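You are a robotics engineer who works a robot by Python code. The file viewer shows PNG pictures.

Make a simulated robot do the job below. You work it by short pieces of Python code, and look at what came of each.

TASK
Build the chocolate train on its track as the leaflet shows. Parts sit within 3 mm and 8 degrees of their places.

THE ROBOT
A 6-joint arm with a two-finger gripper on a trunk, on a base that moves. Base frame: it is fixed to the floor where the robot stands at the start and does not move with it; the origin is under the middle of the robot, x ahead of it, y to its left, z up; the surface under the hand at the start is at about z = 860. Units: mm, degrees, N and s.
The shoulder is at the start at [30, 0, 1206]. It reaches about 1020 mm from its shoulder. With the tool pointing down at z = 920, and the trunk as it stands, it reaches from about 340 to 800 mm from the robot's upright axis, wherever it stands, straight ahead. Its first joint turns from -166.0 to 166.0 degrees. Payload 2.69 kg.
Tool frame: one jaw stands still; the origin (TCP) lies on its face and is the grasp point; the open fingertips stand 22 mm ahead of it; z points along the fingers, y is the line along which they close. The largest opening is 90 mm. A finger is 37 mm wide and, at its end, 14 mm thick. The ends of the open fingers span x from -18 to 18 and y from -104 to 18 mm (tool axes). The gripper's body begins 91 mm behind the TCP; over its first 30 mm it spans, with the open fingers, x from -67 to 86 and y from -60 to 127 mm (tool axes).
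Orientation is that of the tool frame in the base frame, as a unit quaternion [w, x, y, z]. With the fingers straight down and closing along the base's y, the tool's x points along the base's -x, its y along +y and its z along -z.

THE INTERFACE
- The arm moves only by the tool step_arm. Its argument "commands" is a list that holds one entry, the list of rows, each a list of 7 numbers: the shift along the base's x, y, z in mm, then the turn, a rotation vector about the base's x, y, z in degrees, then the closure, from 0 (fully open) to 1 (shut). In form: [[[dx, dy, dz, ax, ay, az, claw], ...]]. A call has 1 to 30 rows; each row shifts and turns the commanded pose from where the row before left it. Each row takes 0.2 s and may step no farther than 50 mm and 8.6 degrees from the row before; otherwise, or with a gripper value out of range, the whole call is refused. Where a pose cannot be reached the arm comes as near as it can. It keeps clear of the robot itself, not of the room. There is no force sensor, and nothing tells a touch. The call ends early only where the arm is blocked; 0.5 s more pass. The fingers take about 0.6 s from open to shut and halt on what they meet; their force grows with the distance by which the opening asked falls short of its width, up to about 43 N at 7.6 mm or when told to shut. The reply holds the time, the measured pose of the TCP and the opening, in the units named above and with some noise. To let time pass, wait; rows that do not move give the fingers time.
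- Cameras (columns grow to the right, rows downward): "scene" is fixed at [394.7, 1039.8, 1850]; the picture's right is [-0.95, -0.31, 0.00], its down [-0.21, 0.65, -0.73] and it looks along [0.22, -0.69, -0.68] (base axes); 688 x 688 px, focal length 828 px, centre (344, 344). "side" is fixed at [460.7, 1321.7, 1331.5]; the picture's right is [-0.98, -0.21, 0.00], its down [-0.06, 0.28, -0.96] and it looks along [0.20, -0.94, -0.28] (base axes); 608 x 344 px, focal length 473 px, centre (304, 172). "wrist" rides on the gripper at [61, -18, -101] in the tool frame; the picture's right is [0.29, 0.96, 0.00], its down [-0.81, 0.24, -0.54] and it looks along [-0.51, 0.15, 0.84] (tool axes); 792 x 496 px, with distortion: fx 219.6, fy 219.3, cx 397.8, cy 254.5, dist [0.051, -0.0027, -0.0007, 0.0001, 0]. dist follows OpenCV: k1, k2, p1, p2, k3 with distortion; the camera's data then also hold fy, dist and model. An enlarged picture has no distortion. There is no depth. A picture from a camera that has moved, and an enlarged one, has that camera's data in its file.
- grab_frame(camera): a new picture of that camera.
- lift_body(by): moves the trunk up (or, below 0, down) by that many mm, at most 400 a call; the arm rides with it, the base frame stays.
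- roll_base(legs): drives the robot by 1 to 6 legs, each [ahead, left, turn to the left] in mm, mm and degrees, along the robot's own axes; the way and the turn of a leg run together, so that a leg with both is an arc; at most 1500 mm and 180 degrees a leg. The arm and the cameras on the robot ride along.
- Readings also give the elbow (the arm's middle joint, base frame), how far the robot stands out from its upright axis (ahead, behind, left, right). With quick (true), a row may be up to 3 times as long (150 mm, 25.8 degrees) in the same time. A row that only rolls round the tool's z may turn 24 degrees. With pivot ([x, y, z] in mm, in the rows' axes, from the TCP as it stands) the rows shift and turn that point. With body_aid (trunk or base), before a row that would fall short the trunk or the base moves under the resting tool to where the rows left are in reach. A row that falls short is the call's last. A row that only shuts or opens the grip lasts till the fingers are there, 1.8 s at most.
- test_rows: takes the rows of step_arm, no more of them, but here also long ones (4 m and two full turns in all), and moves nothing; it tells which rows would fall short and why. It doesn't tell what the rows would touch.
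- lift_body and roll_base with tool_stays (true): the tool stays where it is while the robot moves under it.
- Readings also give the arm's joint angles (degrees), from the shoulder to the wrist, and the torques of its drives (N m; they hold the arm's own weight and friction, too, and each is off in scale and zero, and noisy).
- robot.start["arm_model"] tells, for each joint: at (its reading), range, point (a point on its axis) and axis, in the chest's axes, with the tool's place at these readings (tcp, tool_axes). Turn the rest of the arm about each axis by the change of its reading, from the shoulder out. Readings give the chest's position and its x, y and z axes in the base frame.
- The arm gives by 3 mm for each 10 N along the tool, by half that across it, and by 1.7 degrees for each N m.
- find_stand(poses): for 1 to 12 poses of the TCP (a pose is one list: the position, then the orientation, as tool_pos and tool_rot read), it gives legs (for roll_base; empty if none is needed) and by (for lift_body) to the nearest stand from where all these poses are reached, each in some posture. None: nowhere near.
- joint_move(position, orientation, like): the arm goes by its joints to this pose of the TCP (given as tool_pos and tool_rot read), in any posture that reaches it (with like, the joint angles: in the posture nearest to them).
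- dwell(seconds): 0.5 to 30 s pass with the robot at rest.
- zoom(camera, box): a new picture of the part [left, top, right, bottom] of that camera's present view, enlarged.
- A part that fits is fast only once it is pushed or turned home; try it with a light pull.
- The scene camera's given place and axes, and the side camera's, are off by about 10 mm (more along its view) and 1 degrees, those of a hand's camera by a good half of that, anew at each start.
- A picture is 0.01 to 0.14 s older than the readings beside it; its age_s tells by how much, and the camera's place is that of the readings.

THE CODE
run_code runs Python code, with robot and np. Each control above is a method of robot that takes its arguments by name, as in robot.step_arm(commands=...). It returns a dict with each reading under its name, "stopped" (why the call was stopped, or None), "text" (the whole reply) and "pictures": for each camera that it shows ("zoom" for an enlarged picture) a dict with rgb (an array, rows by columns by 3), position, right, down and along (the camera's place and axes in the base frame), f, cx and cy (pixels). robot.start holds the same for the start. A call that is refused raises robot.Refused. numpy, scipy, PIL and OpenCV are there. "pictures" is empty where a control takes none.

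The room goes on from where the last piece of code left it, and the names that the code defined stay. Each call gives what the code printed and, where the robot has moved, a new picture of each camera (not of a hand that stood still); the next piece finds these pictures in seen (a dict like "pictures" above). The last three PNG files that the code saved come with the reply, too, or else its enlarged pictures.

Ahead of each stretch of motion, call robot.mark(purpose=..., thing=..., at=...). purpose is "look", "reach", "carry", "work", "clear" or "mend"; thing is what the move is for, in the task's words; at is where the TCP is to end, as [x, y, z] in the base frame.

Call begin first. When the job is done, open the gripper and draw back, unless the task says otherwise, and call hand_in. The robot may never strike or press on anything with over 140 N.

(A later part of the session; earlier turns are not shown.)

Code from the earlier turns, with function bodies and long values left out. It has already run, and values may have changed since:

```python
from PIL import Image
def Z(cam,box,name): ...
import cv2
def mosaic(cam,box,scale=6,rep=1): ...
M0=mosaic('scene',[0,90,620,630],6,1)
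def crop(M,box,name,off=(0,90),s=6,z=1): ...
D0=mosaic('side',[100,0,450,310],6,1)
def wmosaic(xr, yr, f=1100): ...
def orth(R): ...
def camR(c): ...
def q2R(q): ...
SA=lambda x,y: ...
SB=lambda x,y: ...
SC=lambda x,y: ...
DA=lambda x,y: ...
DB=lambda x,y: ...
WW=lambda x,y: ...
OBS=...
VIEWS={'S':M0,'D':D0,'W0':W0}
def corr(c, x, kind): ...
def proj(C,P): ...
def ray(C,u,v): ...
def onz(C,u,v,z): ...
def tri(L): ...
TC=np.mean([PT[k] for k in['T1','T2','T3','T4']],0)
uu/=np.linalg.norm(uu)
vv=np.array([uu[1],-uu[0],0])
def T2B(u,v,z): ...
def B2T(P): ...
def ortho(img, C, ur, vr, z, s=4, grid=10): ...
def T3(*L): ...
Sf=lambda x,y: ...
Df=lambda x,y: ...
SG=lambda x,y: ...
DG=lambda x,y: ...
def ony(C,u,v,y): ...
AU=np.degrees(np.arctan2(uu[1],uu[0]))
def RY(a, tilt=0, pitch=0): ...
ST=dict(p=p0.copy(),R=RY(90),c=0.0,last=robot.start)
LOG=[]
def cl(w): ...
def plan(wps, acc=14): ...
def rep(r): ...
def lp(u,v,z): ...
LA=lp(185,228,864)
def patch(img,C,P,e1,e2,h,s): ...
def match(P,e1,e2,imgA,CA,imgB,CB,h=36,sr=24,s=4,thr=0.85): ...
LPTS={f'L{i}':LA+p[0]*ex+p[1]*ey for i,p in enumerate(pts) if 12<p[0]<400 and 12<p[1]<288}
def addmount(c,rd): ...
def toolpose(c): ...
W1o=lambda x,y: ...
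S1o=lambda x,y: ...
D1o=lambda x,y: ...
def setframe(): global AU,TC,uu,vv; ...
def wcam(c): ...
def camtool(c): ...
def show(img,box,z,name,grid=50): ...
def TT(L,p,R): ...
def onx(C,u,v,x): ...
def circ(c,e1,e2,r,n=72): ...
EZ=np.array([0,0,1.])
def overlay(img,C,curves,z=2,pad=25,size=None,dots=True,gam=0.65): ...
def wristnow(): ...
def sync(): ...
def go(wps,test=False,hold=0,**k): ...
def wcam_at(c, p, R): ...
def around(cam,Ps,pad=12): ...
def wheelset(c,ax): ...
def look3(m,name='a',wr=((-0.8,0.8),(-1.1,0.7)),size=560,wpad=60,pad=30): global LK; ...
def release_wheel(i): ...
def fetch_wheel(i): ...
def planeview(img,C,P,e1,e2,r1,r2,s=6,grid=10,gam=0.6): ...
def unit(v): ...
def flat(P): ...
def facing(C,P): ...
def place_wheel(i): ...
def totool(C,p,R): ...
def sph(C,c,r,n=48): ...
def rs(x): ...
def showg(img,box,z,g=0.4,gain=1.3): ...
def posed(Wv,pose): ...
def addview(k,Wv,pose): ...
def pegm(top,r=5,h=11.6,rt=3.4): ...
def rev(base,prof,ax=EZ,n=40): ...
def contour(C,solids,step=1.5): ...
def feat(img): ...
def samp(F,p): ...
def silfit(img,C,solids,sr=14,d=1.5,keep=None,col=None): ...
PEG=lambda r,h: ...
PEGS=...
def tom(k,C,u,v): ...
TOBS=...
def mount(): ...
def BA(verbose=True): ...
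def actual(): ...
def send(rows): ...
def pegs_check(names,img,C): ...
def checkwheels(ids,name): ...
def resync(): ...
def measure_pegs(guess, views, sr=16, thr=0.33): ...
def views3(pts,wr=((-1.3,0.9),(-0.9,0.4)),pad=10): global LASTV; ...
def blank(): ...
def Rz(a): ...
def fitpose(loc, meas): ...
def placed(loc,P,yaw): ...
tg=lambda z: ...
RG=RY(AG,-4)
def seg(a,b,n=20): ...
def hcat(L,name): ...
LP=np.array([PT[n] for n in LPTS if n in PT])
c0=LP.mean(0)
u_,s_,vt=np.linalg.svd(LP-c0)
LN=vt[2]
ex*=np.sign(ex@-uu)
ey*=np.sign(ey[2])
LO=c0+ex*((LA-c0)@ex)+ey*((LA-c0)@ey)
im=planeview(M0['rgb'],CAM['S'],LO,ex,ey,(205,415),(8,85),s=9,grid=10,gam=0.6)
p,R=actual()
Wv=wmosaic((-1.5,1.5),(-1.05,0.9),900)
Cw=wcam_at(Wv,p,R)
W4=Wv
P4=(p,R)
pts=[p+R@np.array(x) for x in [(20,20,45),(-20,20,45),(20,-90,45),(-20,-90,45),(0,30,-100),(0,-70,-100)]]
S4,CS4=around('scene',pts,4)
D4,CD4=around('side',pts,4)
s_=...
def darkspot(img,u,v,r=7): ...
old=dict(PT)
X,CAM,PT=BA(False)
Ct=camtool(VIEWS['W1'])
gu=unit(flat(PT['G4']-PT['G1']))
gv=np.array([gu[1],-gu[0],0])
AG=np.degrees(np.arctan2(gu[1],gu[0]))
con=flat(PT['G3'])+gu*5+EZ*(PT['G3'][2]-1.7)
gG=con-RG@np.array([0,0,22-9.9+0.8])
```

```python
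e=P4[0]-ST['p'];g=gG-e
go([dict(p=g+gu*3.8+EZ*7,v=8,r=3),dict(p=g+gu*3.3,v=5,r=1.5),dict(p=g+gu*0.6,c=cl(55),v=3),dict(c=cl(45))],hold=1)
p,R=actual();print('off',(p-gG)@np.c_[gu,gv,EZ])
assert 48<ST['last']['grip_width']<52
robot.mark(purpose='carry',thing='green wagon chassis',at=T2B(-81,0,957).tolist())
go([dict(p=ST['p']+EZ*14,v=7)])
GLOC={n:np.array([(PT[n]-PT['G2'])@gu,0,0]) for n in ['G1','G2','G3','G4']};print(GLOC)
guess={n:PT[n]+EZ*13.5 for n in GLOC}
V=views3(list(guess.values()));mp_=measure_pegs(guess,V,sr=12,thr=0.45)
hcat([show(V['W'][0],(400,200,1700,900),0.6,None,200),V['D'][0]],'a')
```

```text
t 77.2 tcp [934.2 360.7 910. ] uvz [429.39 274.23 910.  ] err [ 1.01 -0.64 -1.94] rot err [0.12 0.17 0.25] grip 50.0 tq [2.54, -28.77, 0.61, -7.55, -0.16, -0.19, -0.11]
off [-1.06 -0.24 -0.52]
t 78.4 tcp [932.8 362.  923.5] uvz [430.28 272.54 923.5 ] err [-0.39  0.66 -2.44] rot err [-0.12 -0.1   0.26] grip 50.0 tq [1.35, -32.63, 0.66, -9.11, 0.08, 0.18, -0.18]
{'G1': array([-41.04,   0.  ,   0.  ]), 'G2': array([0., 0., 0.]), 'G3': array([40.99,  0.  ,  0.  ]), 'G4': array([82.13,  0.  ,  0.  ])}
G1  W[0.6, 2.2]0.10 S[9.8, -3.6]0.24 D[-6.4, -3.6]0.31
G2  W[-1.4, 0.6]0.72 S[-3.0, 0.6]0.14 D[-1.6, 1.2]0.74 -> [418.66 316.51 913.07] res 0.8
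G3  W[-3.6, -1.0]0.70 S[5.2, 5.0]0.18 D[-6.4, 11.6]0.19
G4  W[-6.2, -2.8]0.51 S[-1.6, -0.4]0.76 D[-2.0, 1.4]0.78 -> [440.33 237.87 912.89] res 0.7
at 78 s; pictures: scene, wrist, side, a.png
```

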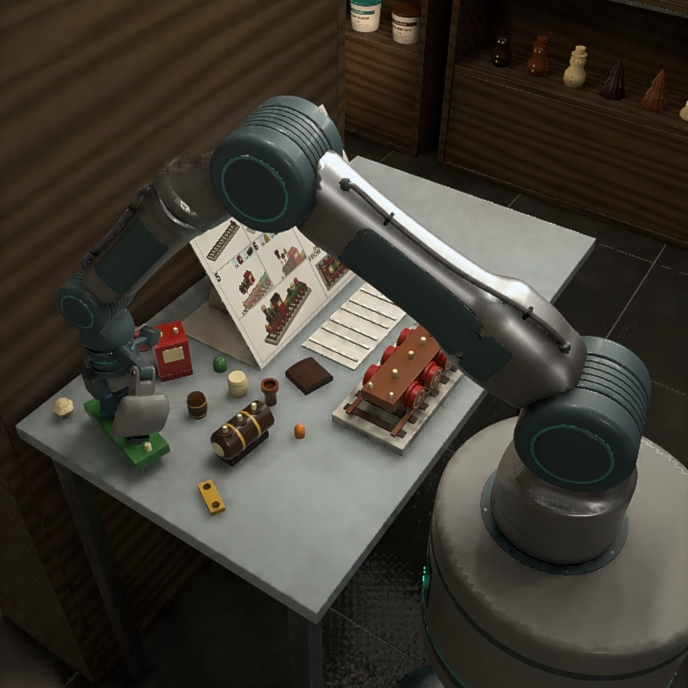

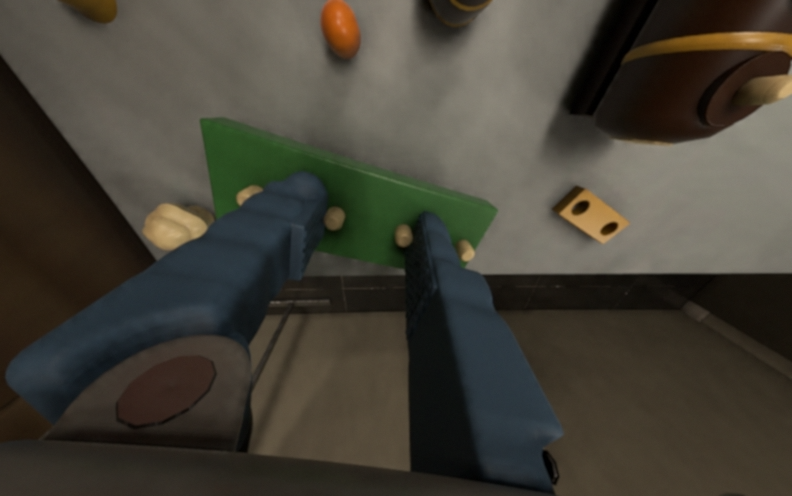

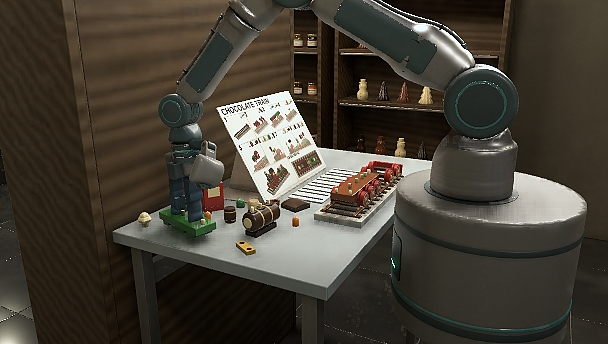

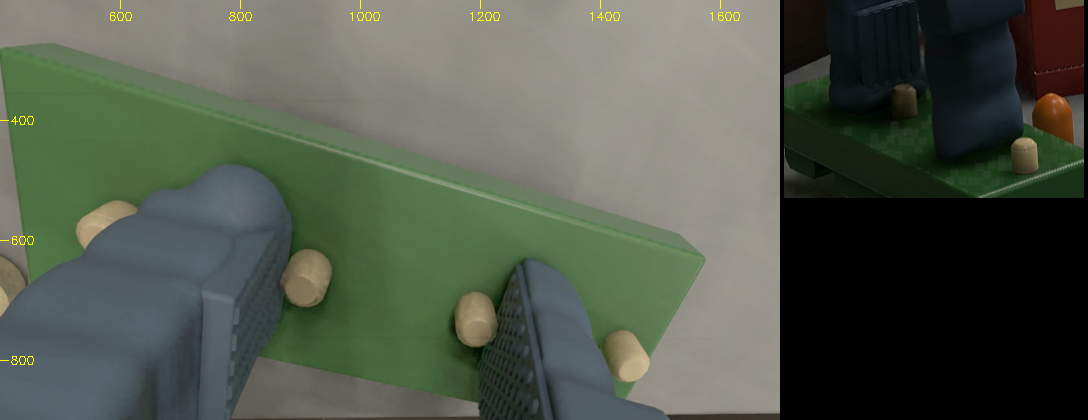

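```python
P,yaw,rs_=fitpose(GLOC,mp_);print(B2T(P),yaw,AG)
p,R=LASTV[2];dy=AU-(yaw+AG+0.2)/2;rel=Rz(dy)@(p-P);Rt=Rz(dy)@ST['R']
ST['p']=ST['p']+np.array([0,0,-1.5])
tg=lambda z:T2B(-126.8,0.0,z)+rel
go([dict(p=flat(ST['p'])+EZ*tg(1005)[2],r=35,v=30),dict(p=tg(1002),R=Rt,r=22,v=42),dict(p=tg(967),v=14)],acc=9)
p,R=actual();guess=placed(GLOC,p-rel,AU)
V=views3(list(guess.values())+[T2B(-200,-50,890),T2B(0,50,890)]);mp_=measure_pegs(guess,V,sr=10,thr=0.45)
P,yaw,rs_=fitpose(GLOC,mp_);print(B2T(P),yaw-AU,rs_,'by arm',B2T(p-rel))
hcat([V['S'][0],cv2.resize(V['D'][0],None,fx=1.5,fy=1.5)],'a')
```

```text
[418.59 316.78 912.98] 149.2336237323505 149.0088588976482
t 83.2 tcp [534.8 -59.7 977.2] uvz [-81.79   0.47 977.2 ] err [ 0.17 -0.75 -0.78] rot err [0.06 0.07 0.08] grip 44.5 tq [1.81, -25.98, 0.9, -8.05, 0.05, 0.11, -0.19]
G1  W[6.2, 2.6]0.07 S[5.4, 4.4]0.27 D[10.8, 9.6]0.29
G2  W[10.8, 6.2]0.10 S[10.4, 0.8]0.13 D[-7.0, 6.6]0.29
G3  W[-7.4, -7.4]0.18 S[10.0, 1.8]0.09 D[11.0, 4.2]0.30
G4  W[-6.0, -10.2]0.22 S[5.4, 3.2]0.29 D[-10.6, 6.2]0.30
Traceback (most recent call last):
  File "code46", line 9, in <module>
    P,yaw,rs_=fitpose(GLOC,mp_);print(B2T(P),yaw-AU,rs_,'by arm',B2T(p-rel))
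              ~~~~~~~^^^^^^^^^^
  File "code37", line 9, in fitpose
    ns=[n for n in meas if n in loc];A=np.array([loc[n] for n in ns])*[1,-1,1];B=np.array([meas[n] for n in ns])
                                       ~~~~~~~~~~~~~~~~~~~~~~~~~~~~~~^~~~~~~~~
ValueError: operands could not be broadcast together with shapes (0,) (3,)
at 83 s; pictures: scene, wrist, side, 632_zoom.png, 634_zoom.png, 635_zoom.png
```

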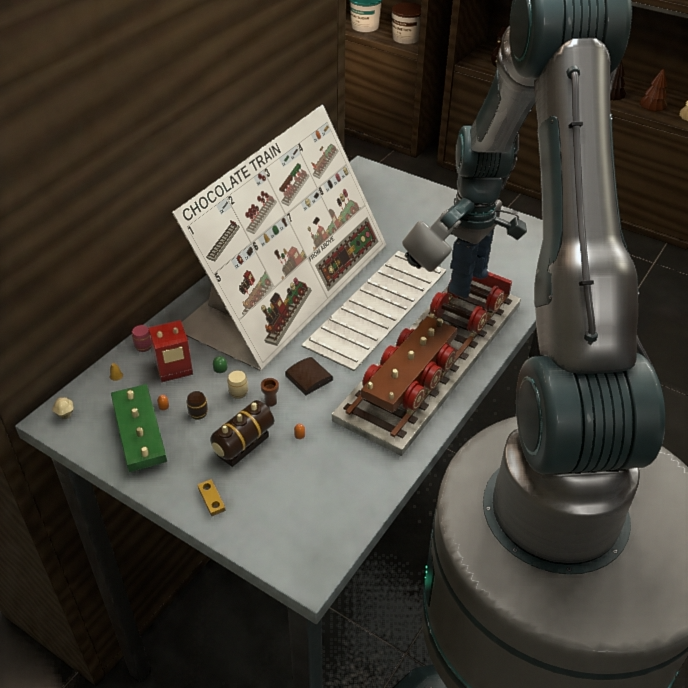

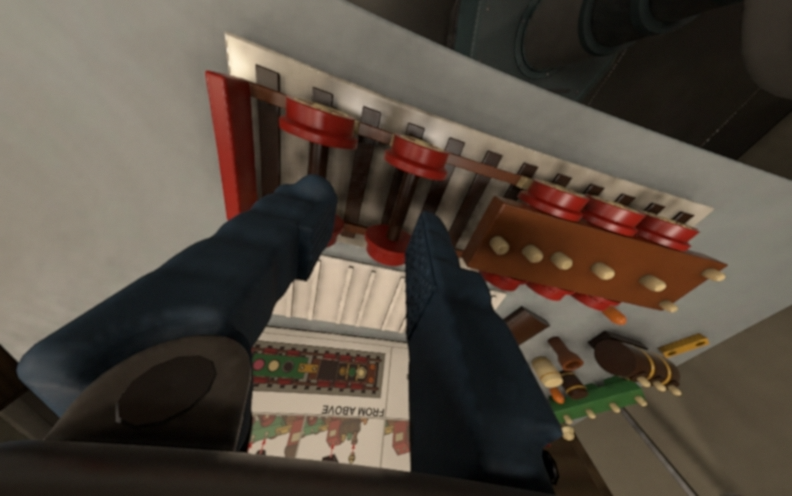

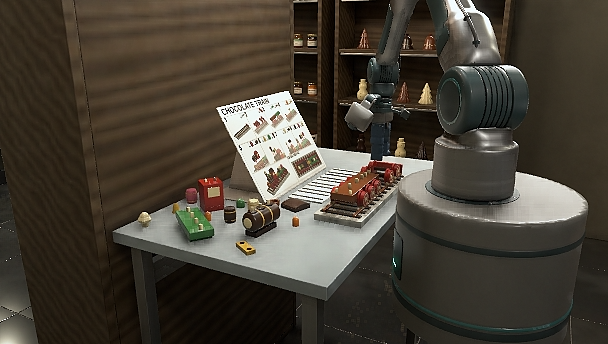

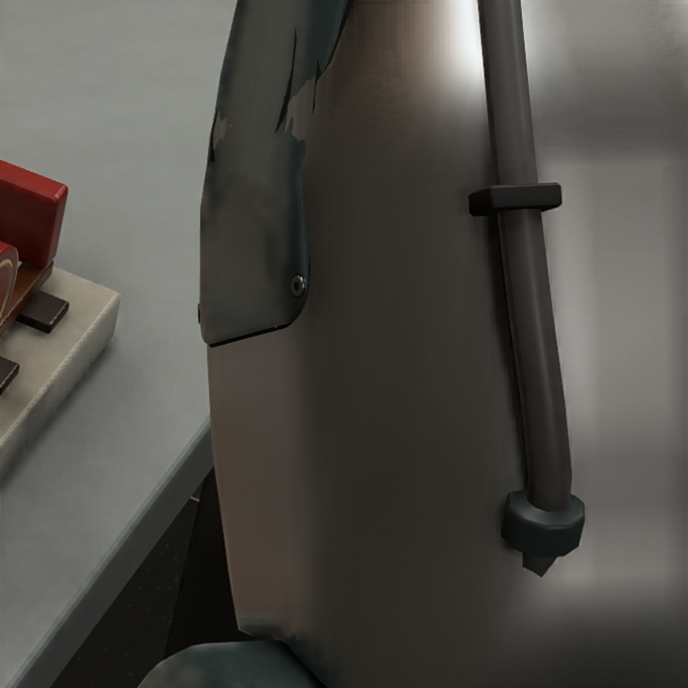

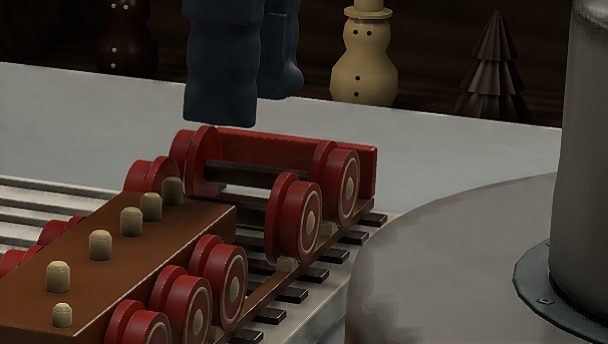

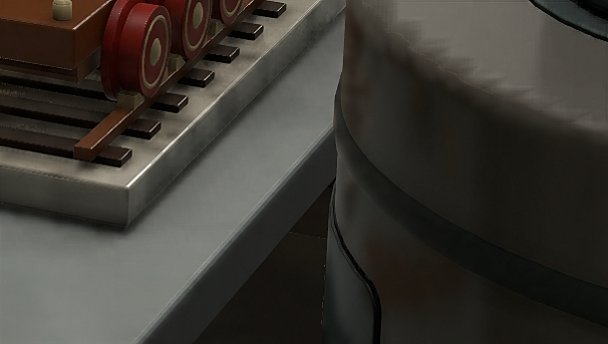

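```python
sv=dict(ST);ST['p']=LOG[-2][0]+np.array([0,0,-1.5]);ST['R']=LOG[-2][1]
rows=plan([dict(p=flat(ST['p'])+EZ*tg(1005)[2],r=35,v=30),dict(p=tg(1002),R=Rt,r=22,v=42),dict(p=tg(967),v=14)],acc=9);ST.update(sv)
print(np.array(rows)[:9],set(r[6] for r in rows))
print(LOG[-1][2]['text'])
M1=mosaic('scene',[40,305,340,530],6);CM1=corr(M1,X[:6],0);Dn=mosaic('side',[120,165,330,270],6);CDn=corr(Dn,X[6:12],0)
a=M1['rgb'].astype(int);b=M0['rgb'][1290:1290+a.shape[0],240:240+a.shape[1]].astype(int)
df=np.clip(np.abs(a-b).max(2)*4,0,255).astype(np.uint8)
hcat([cv2.resize(M1['rgb'],None,fx=0.5,fy=0.5,interpolation=cv2.INTER_AREA),cv2.resize(np.dstack([df]*3),None,fx=0.5,fy=0.5,interpolation=cv2.INTER_AREA)],'a')
```

```text
[[  0.     0.     7.39   0.     0.     0.     0.5 ]
 [  0.     0.    16.23   0.     0.     0.     0.5 ]
 [  0.     0.    25.07   0.     0.     0.     0.5 ]
 [ -3.3   -3.48  28.93   0.     0.     0.     0.5 ]
 [-19.08 -20.13  13.69   0.    -0.    -4.18   0.5 ]
 [-27.7  -29.21  -0.16   0.     0.    -5.19   0.5 ]
 [-28.64 -30.2   -0.22   0.    -0.    -5.36   0.5 ]
 [-28.64 -30.2   -0.22  -0.     0.    -5.36   0.5 ]
 [-28.64 -30.2   -0.22  -0.     0.    -5.36   0.5 ]] {0.5}
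clock: 83.2
tool_pos: [534.8, -59.7, 977.2]
tool_rot: [0.004, 0.135, 0.99, 0.035]
grip_width: 44.5
joint angles: [67.3, 37.1, 0.0, 109.0, 4.2, 37.1, -54.9]
joint torques: [1.81, -25.98, 0.9, -8.05, 0.05, 0.11, -0.19]
elbow: [433.8, 151.9, 1507.1]
joints allow a turn about the tool's z of: [220.0, -110.0]
trunk travel left (down, up): [-275.0, 265.0]
robot x, y, heading: [295.8, 402.0, 0.0]
stands out: [343.0, 270.0, 270.0, 540.0]
chest position: [298.6, 400.7, 1205.2]
chest axes: [[1.0, 0.0044, -0.0015], [-0.0044, 1.0, 0.0026], [0.0015, -0.0026, 1.0]]
at 83 s; pictures: a.png
```

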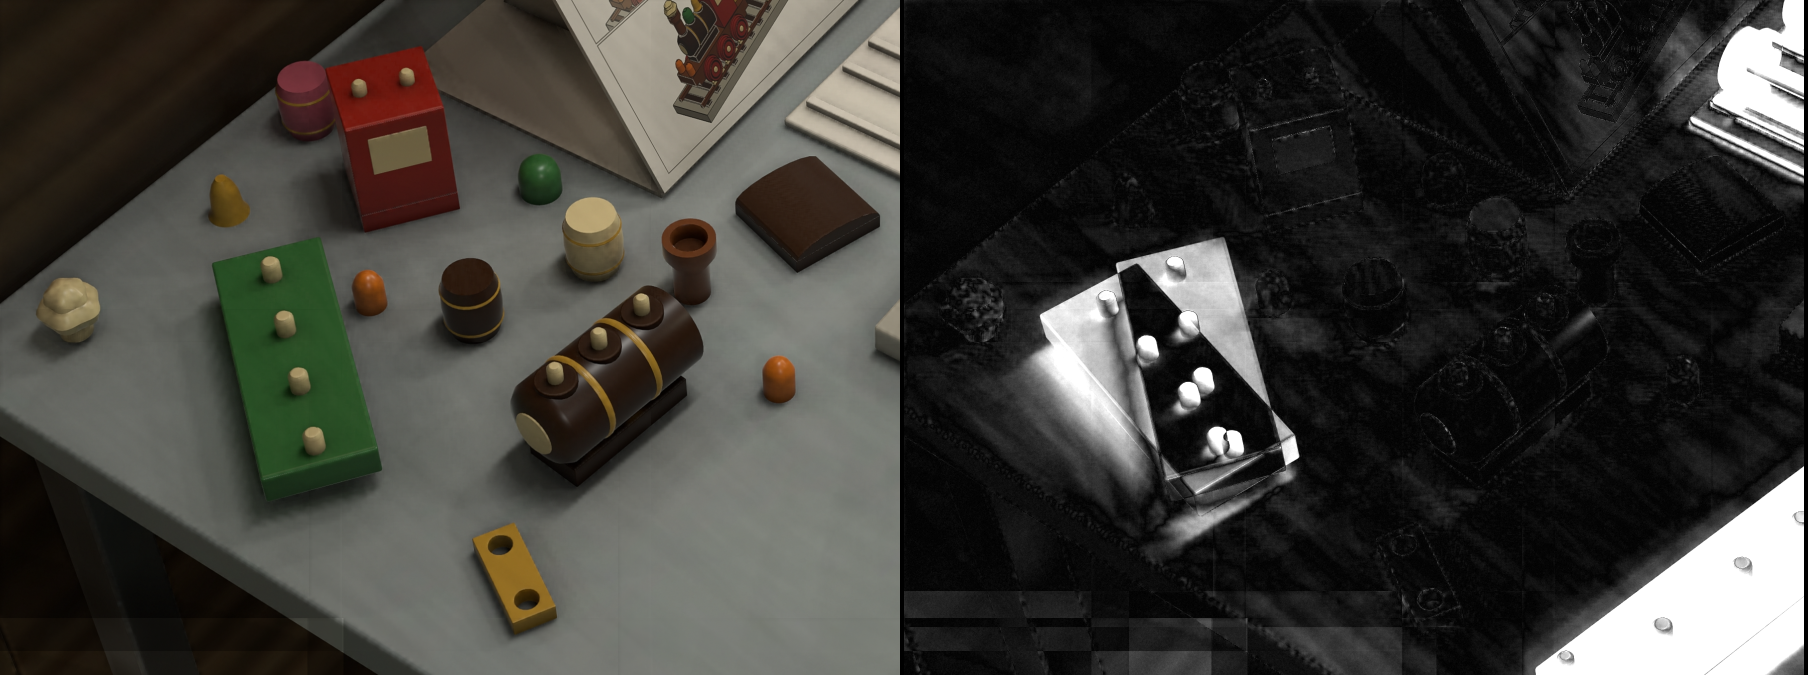

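```python
V=dict(S=(M1['rgb'],CM1),D=(Dn['rgb'],CDn));zt=PT['G2'][2]
guess={n:onz(CM1,u*2,v*2,zt) for n,(u,v) in zip(['G1','G2','G3','G4'],[(271,262),(285,316),(299,373),(314,433)])}
mp_=measure_pegs(guess,V,sr=7,thr=0.45);GP,GY,rs_=fitpose(GLOC,mp_);print(B2T(GP),GY,rs_)
# profiles of the round parts
ZT=859.8
approx={'lampA':(336,307),'lampB':(263.5,91),'dome':(218,288),'bell':(329,422),'chim':(233.5,170),'smoke':(438,424),'dark':(317.5,251.5),'white':(246,227),'pink':(250.5,433)}
L=[]
for n,(u,v) in approx.items():
    P=T2B(u,v,ZT);a=planeview(D0['rgb'],CAM['D'],P,facing(CAM['D'],P),EZ,(-21,21),(-8,52),s=5,grid=10);b=planeview(M0['rgb'],CAM['S'],P,facing(CAM['S'],P),EZ,(-21,21),(-18,62),s=5,grid=10)
    L.append(np.vstack([a,b]))
hcat(L,'a')
```

```text
G1  S[-3.8, -2.2]0.72 D[-2.2, -0.4]0.61 -> [369.5  343.77 899.98] res 0.3
G2  S[-4.6, -1.0]0.72 D[-2.8, -0.0]0.66 -> [393.87 310.7  899.96] res 0.2
G3  S[-4.2, -1.0]0.72 D[-2.6, -0.0]0.67 -> [418.21 277.63 899.95] res 0.2
G4  S[-4.4, -1.6]0.74 D[-3.0, -0.4]0.65 -> [442.66 244.46 900.07] res 0.0
[393.89 310.66 899.99] 128.2620284666694 [[ 0.05 -0.06 -0.01]
 [ 0.03 -0.03 -0.03]
 [-0.02  0.02 -0.04]
 [-0.06  0.08  0.08]]
at 83 s; pictures: a.png
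```

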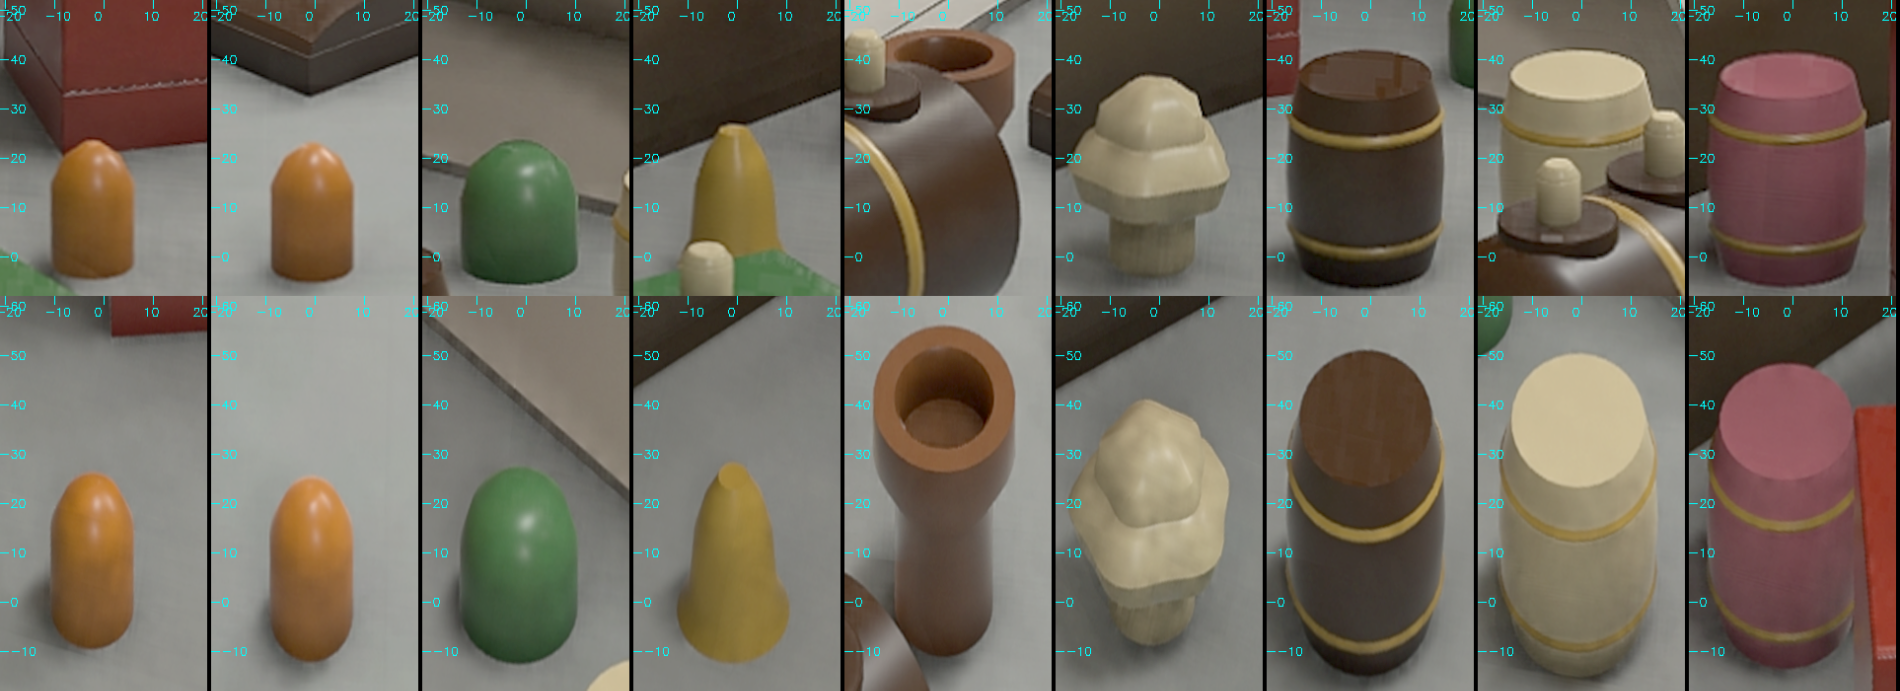

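```python
g2u=np.array([np.cos(np.radians(GY)),np.sin(np.radians(GY)),0]);g2v=np.array([g2u[1],-g2u[0],0])
RG2=RY(GY-90,-1);gG2=flat(GP)+g2u*11.3+g2v*28.1+EZ*(GP[2]-11.6-5)-RG2@np.array([0,0,15.5])
robot.mark(purpose='mend',thing='green wagon chassis',at=gG2.tolist())
go([dict(p=ST['p']+EZ*35,r=20),dict(p=gG2+g2v*4+EZ*105,R=RG2,c=cl(65),r=45),dict(p=gG2+g2v*4+EZ*22,v=25)])
p,R=actual();print('off',(p-(gG2+g2v*4+EZ*22))@np.c_[g2u,g2v,EZ])
GW=placed(GLOC,GP,GY)
Wv=wmosaic((-1.0,0.8),(-1.1,0.5),900);Cw=wcam_at(Wv,p,R);W5=Wv;P5=(p,R)
def wrist_off(G,img,C):
    o=[]
    for n,top in G.items():
        q=proj(C,top)
        if not(40<q[0]<img.shape[1]-40 and 40<q[1]<img.shape[0]-40): continue
        s_,v=silfit(img,C,rev(top,PEGS[n]),sr=14);d=onz(C,*(q+s_),top[2])-top;print(n,d,round(float(v),2))
        if v>0.55: o.append(d)
    return np.mean(o,0) if o else None
d=wrist_off(GW,Wv['rgb'],Cw);print(d)
def boxm(c,e1,e2,a,b,z): 
    Q=[flat(c)+e1*x+e2*y+EZ*z for x,y in[(a[0],b[0]),(a[1],b[0]),(a[1],b[1]),(a[0],b[1]),(a[0],b[0])]];return [seg(Q[i],Q[i+1],16) for i in range(4)]
hcat([overlay(Wv['rgb'],Cw,boxm(GP,g2u,g2v,(-61.5,93),(-28.1,28.1),GP[2]-11.6),size=650)],'a')
```

```text
t 87.6 tcp [978.2 345.3 920.8] uvz [426.2  320.74 920.8 ] err [ 0.28 -0.1  -0.09] rot err [ 0.01 -0.03  0.04] grip 64.8 tq [1.99, -32.39, 0.52, -9.33, 0.16, 0.0, -0.25]
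off [-0.08 -0.58  0.17]
G1 [-0.91 -0.5   0.  ] 0.7
G2 [-0.96 -0.42  0.  ] 0.7
G3 [-0.93 -0.48  0.  ] 0.56
G4 [-0.82 -0.66  0.  ] 0.61
[-0.91 -0.51  0.  ]
at 88 s; pictures: scene, wrist, side, a.png
```

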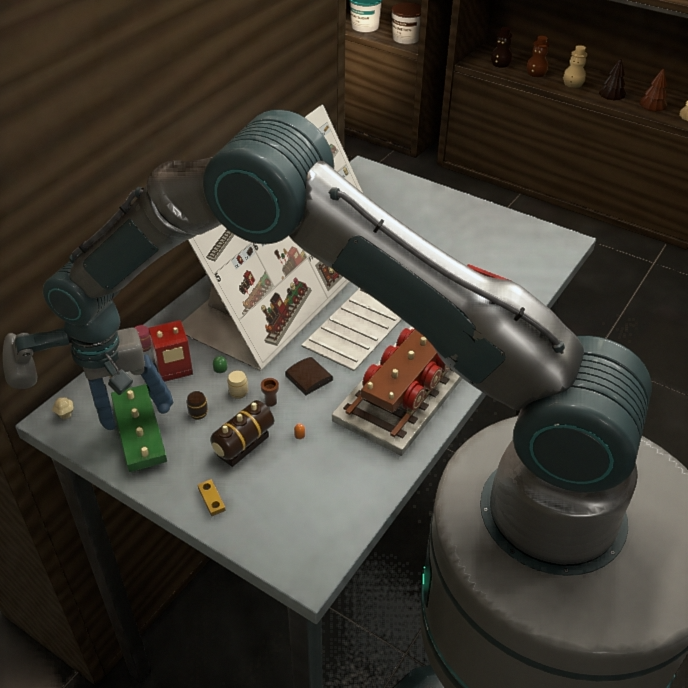

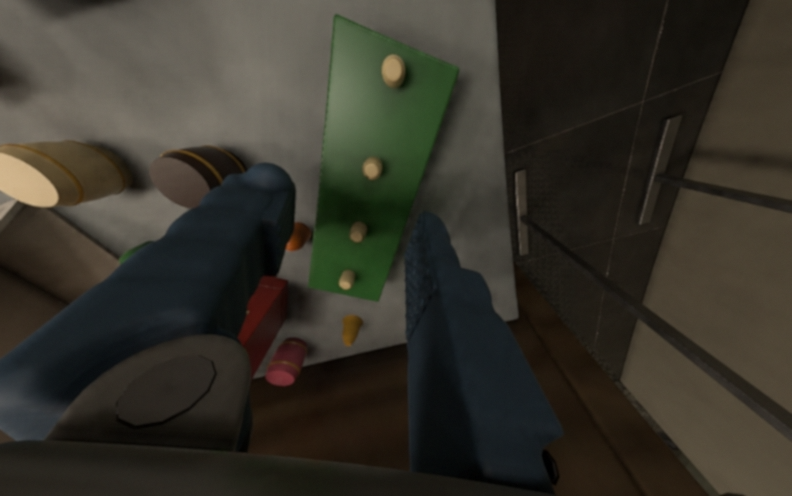

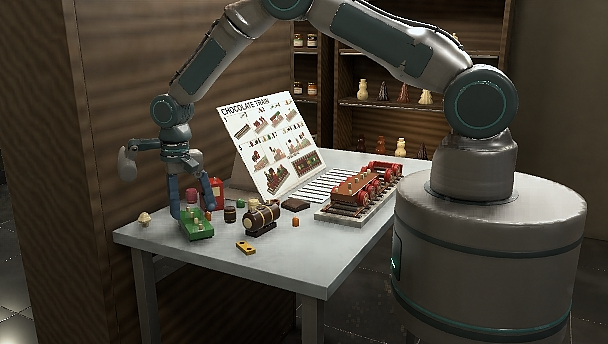

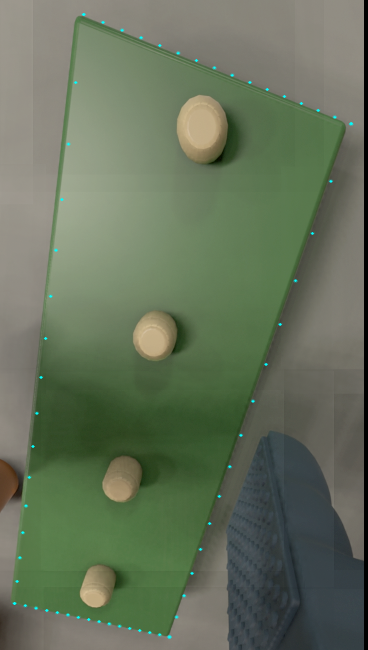

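```python
g=gG2
go([dict(p=g+g2v*4+EZ*8,v=9,r=3),dict(p=g+g2v*3.6,v=6,r=1.5),dict(p=g+g2v*0.2,c=cl(60),v=3),dict(c=cl(47))],hold=1)
w=ST['last']['grip_width'];assert 52<w<58
robot.mark(purpose='carry',thing='green wagon chassis',at=T2B(-116,28,950).tolist())
go([dict(p=ST['p']+EZ*22,v=8)])
guess={n:GW[n]+EZ*21.5 for n in GLOC}
V=views3(list(guess.values()),wr=((-1.0,0.8),(-1.1,0.5)));mp_=measure_pegs(guess,V,sr=12,thr=0.45)
P,yaw,rs_=fitpose(GLOC,mp_);print(B2T(P),yaw,rs_)
hcat([show(V['W'][0],(200,0,1300,1300),0.45,None,200),cv2.resize(V['D'][0],None,fx=2,fy=2)],'a')
```

```text
t 89.0 tcp [976.2 343.7 899.1] uvz [424.13 319.24 899.1 ] err [1.27 0.66 0.21] rot err [-0.05  0.13  0.04] grip 56.9 tq [2.06, -31.0, 0.47, -9.17, -0.01, 0.16, -0.11]
t 90.3 tcp [976.7 343.4 920.1] uvz [423.97 319.8  920.1 ] err [ 1.77  0.36 -0.79] rot err [0.06 0.08 0.04] grip 56.9 tq [0.98, -33.57, 0.48, -10.08, 0.1, 0.16, -0.12]
G1  W[-0.4, 0.8]0.68 S[-1.0, 0.8]0.11 D[-0.6, 0.8]0.66 -> [368.96 344.52 920.79] res 0.4
G2  W[-0.6, 0.6]0.71 S[-1.2, 1.0]0.69 D[-0.6, 0.6]0.62 -> [393.86 310.97 921.14] res 1.8
G3  W[-1.6, 2.0]0.58 S[-1.0, 0.8]0.78 D[-0.4, 0.6]0.74 -> [418.08 277.97 921.09] res 2.0
G4  W[-3.8, 7.8]0.55 S[-0.8, 0.8]0.75 D[-0.4, 0.6]0.64 -> [442.35 244.93 920.98] res 2.5
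[393.64 311.12 921.  ] 128.26114373035287 [[ 0.25 -0.42 -0.21]
 [-0.08  0.25  0.14]
 [-0.11  0.16  0.09]
 [-0.06  0.02 -0.02]]
at 90 s; pictures: scene, wrist, side, a.png
```

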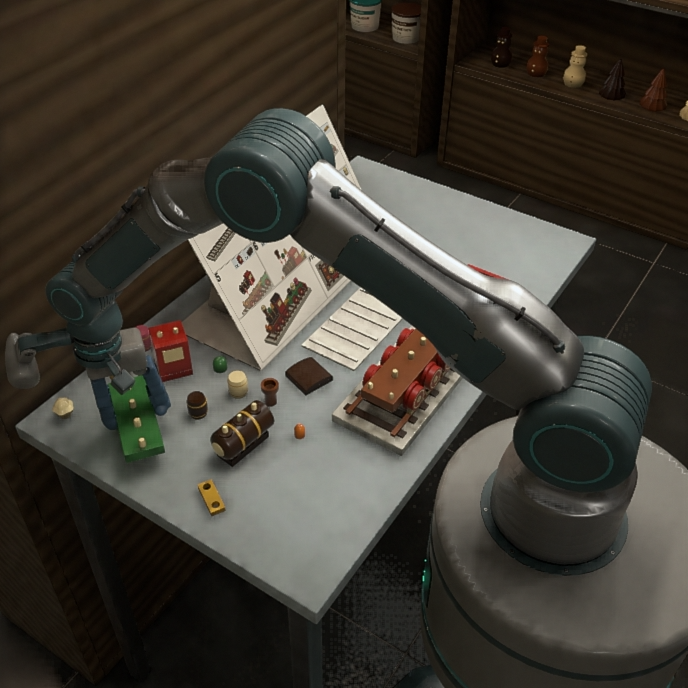

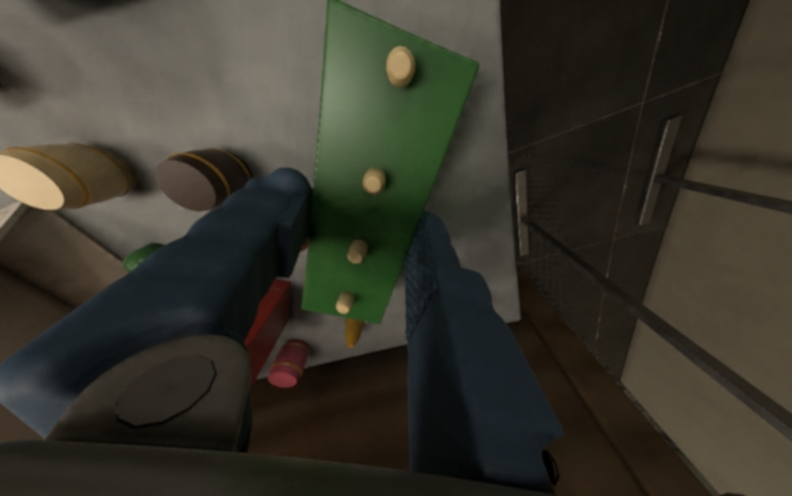

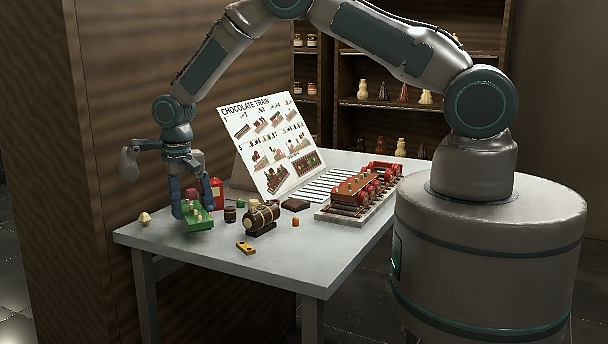

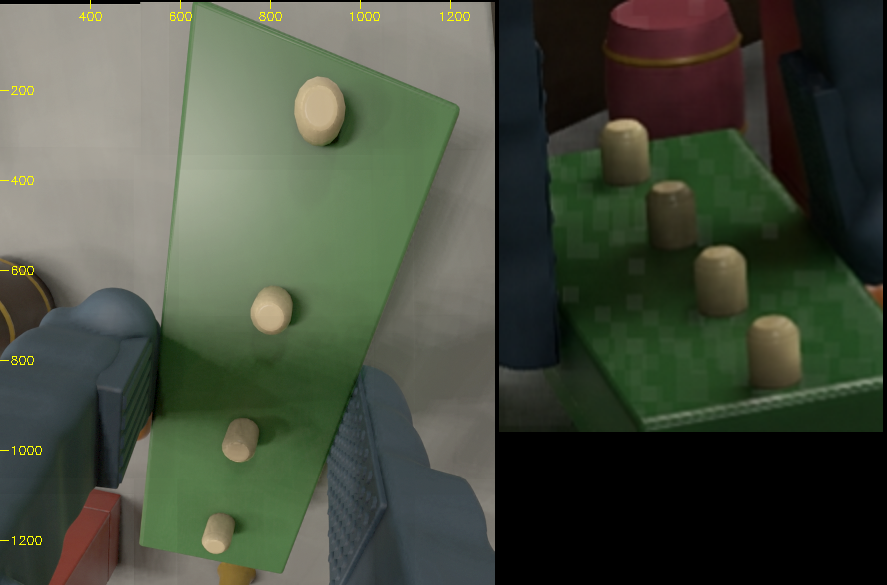

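```python
p,R=LASTV[2];dy=AU-yaw;rel=Rz(dy)@(p-P);Rt=Rz(dy)@ST['R'];Rm=Rz(dy*0.35)@ST['R']
ST['p']=ST['p']+np.array([0.6,0.0,-0.4])
tg=lambda z:T2B(-126.8,0.0,z)+rel
wp=[dict(p=flat(ST['p'])+EZ*tg(996)[2],r=25,v=22),dict(p=T2B(265,190,tg(996)[2]),R=Rm,r=100,v=36),dict(p=tg(994),R=Rt,r=18,v=36),dict(p=tg(967),v=12)]
print(len(plan(wp,acc=8)))
go(wp,acc=8)
p,R=actual();guess=placed(GLOC,p-rel,AU)
V=views3(list(guess.values())+[T2B(-200,-50,890),T2B(0,50,890)],wr=((-1.0,0.8),(-1.1,0.5)))
hcat([V['S'][0],cv2.resize(V['D'][0],None,fx=1.5,fy=1.5)],'a')
mp_=measure_pegs(guess,V,sr=10,thr=0.45)
P,yaw,rs_=fitpose(GLOC,mp_);print(B2T(P),yaw-AU,rs_,'by arm',B2T(p-rel))
```

```text
26
t 96.0 tcp [552.1 -99.2 966.6] uvz [-115.29   27.61  966.6 ] err [-1.47  0.17  0.04] rot err [-0.16  0.2  -0.01] grip 56.9 tq [1.84, -28.47, 0.59, -8.72, 0.01, 0.13, -0.18]
G1  W[-1.8, 1.8]0.49 S[0.2, -5.0]0.38 D[-0.4, -2.4]0.75 -> [-166.06   -0.95  968.52] res 0.1
G2  W[-1.4, -0.2]0.51 S[0.6, -4.6]0.60 D[-0.4, -1.8]0.63 -> [-125.82   -0.86  968.26] res 2.6
G3  W[-0.8, -1.8]0.52 S[-0.2, -4.0]0.61 D[-0.6, -1.6]0.57 -> [-84.98  -0.73 968.09] res 2.1
G4  W[-1.2, -0.0]0.54 S[-0.0, -4.0]0.74 D[-0.6, -1.4]0.66 -> [-44.39  -0.62 967.78] res 3.2
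[-125.83   -0.85  968.16] -0.15898774234166524 [[ 0.22  0.78  0.35]
 [-0.01  0.01  0.1 ]
 [-0.03 -0.13 -0.07]
 [-0.18 -0.66 -0.38]] by arm [-126.35   -0.81  966.91]
at 96 s; pictures: scene, wrist, side, a.png
```

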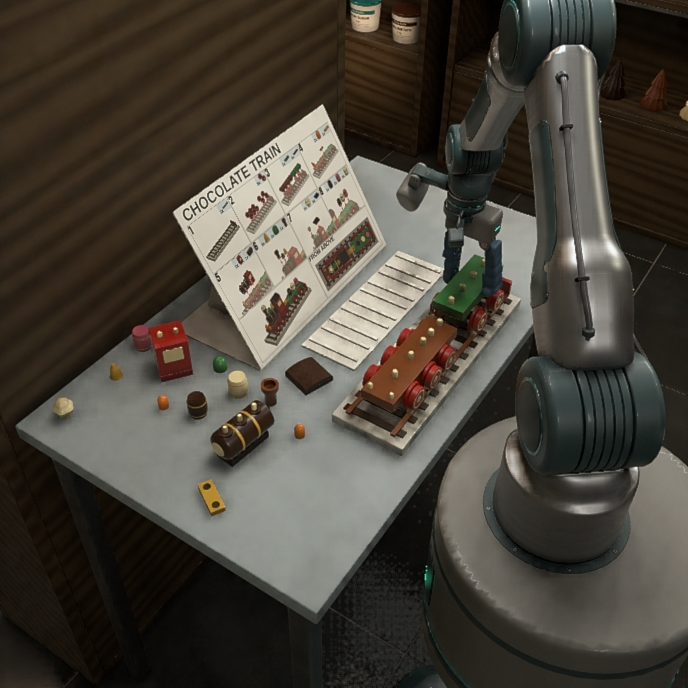

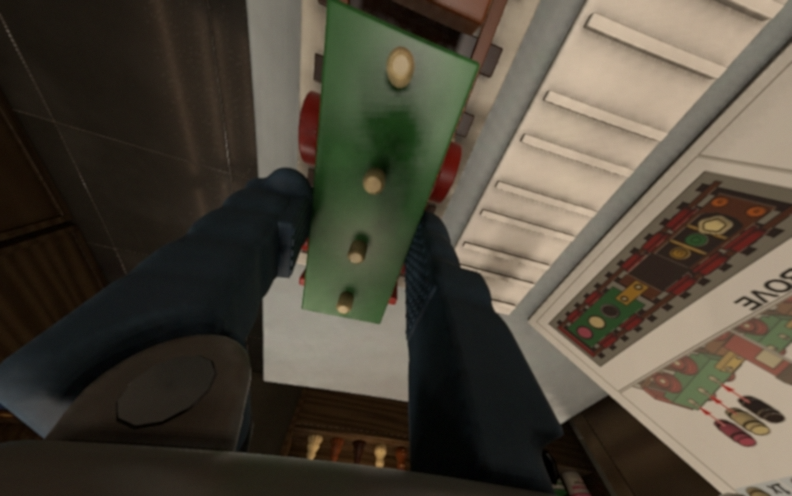

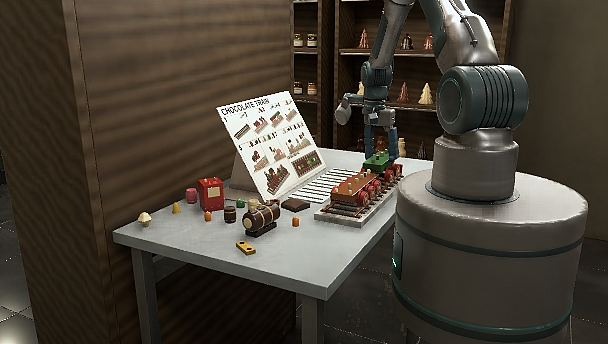

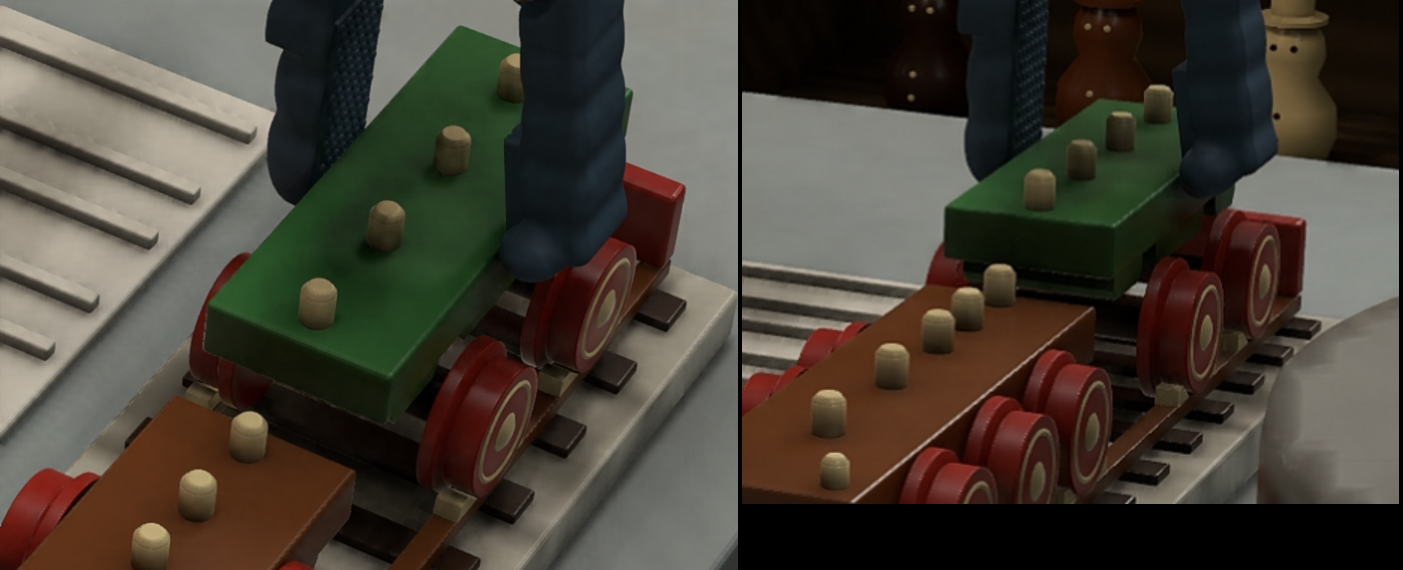

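```python
P0=ST['p']-uu*0.7+vv*0.3
go([dict(p=P0-EZ*3,v=5,r=1.5),dict(p=P0-EZ*18,v=5)])
p,R=actual();guess=placed(GLOC,p-rel+EZ*1,AU)
V=views3(list(guess.values())+[T2B(-200,-50,890),T2B(0,50,890)],wr=((-1.0,0.8),(-1.1,0.5)))
hcat([cv2.resize(V['S'][0],None,fx=1.3,fy=1.3),cv2.resize(V['D'][0],None,fx=2,fy=2)],'a')
mp_=measure_pegs(guess,V,sr=8,thr=0.45)
P,yaw,rs_=fitpose(GLOC,mp_);print(B2T(P),yaw-AU)
```

```text
t 97.3 tcp [ 553.2 -100.   949.2] uvz [-115.77   28.88  949.2 ] err [-0.47  0.12  0.64] rot err [-0.05  0.43 -0.01] grip 56.9 tq [1.01, -28.58, 0.4, -8.78, 0.03, 0.15, -0.14]
G1  W[-0.4, -2.4]0.48 S[-0.4, -0.0]0.37 D[0.4, 1.0]0.72 -> [-167.9    -0.16  950.16] res 0.1
G2  W[-0.4, -3.6]0.48 S[-0.2, 0.4]0.57 D[-0.0, 1.6]0.57 -> [-126.79   -0.01  950.08] res 1.6
G3  W[-0.4, -3.8]0.48 S[-0.6, 1.2]0.61 D[-0.4, 2.0]0.57 -> [-85.64   0.05 949.94] res 2.0
G4  W[-2.4, 1.4]0.43 S[-0.4, 1.2]0.74 D[-0.0, 2.2]0.67 -> [-45.64   0.44 949.31] res 0.4
[-127.01   -0.01  949.87] -0.26036848204269347
at 97 s; pictures: scene, wrist, side, a.png
```

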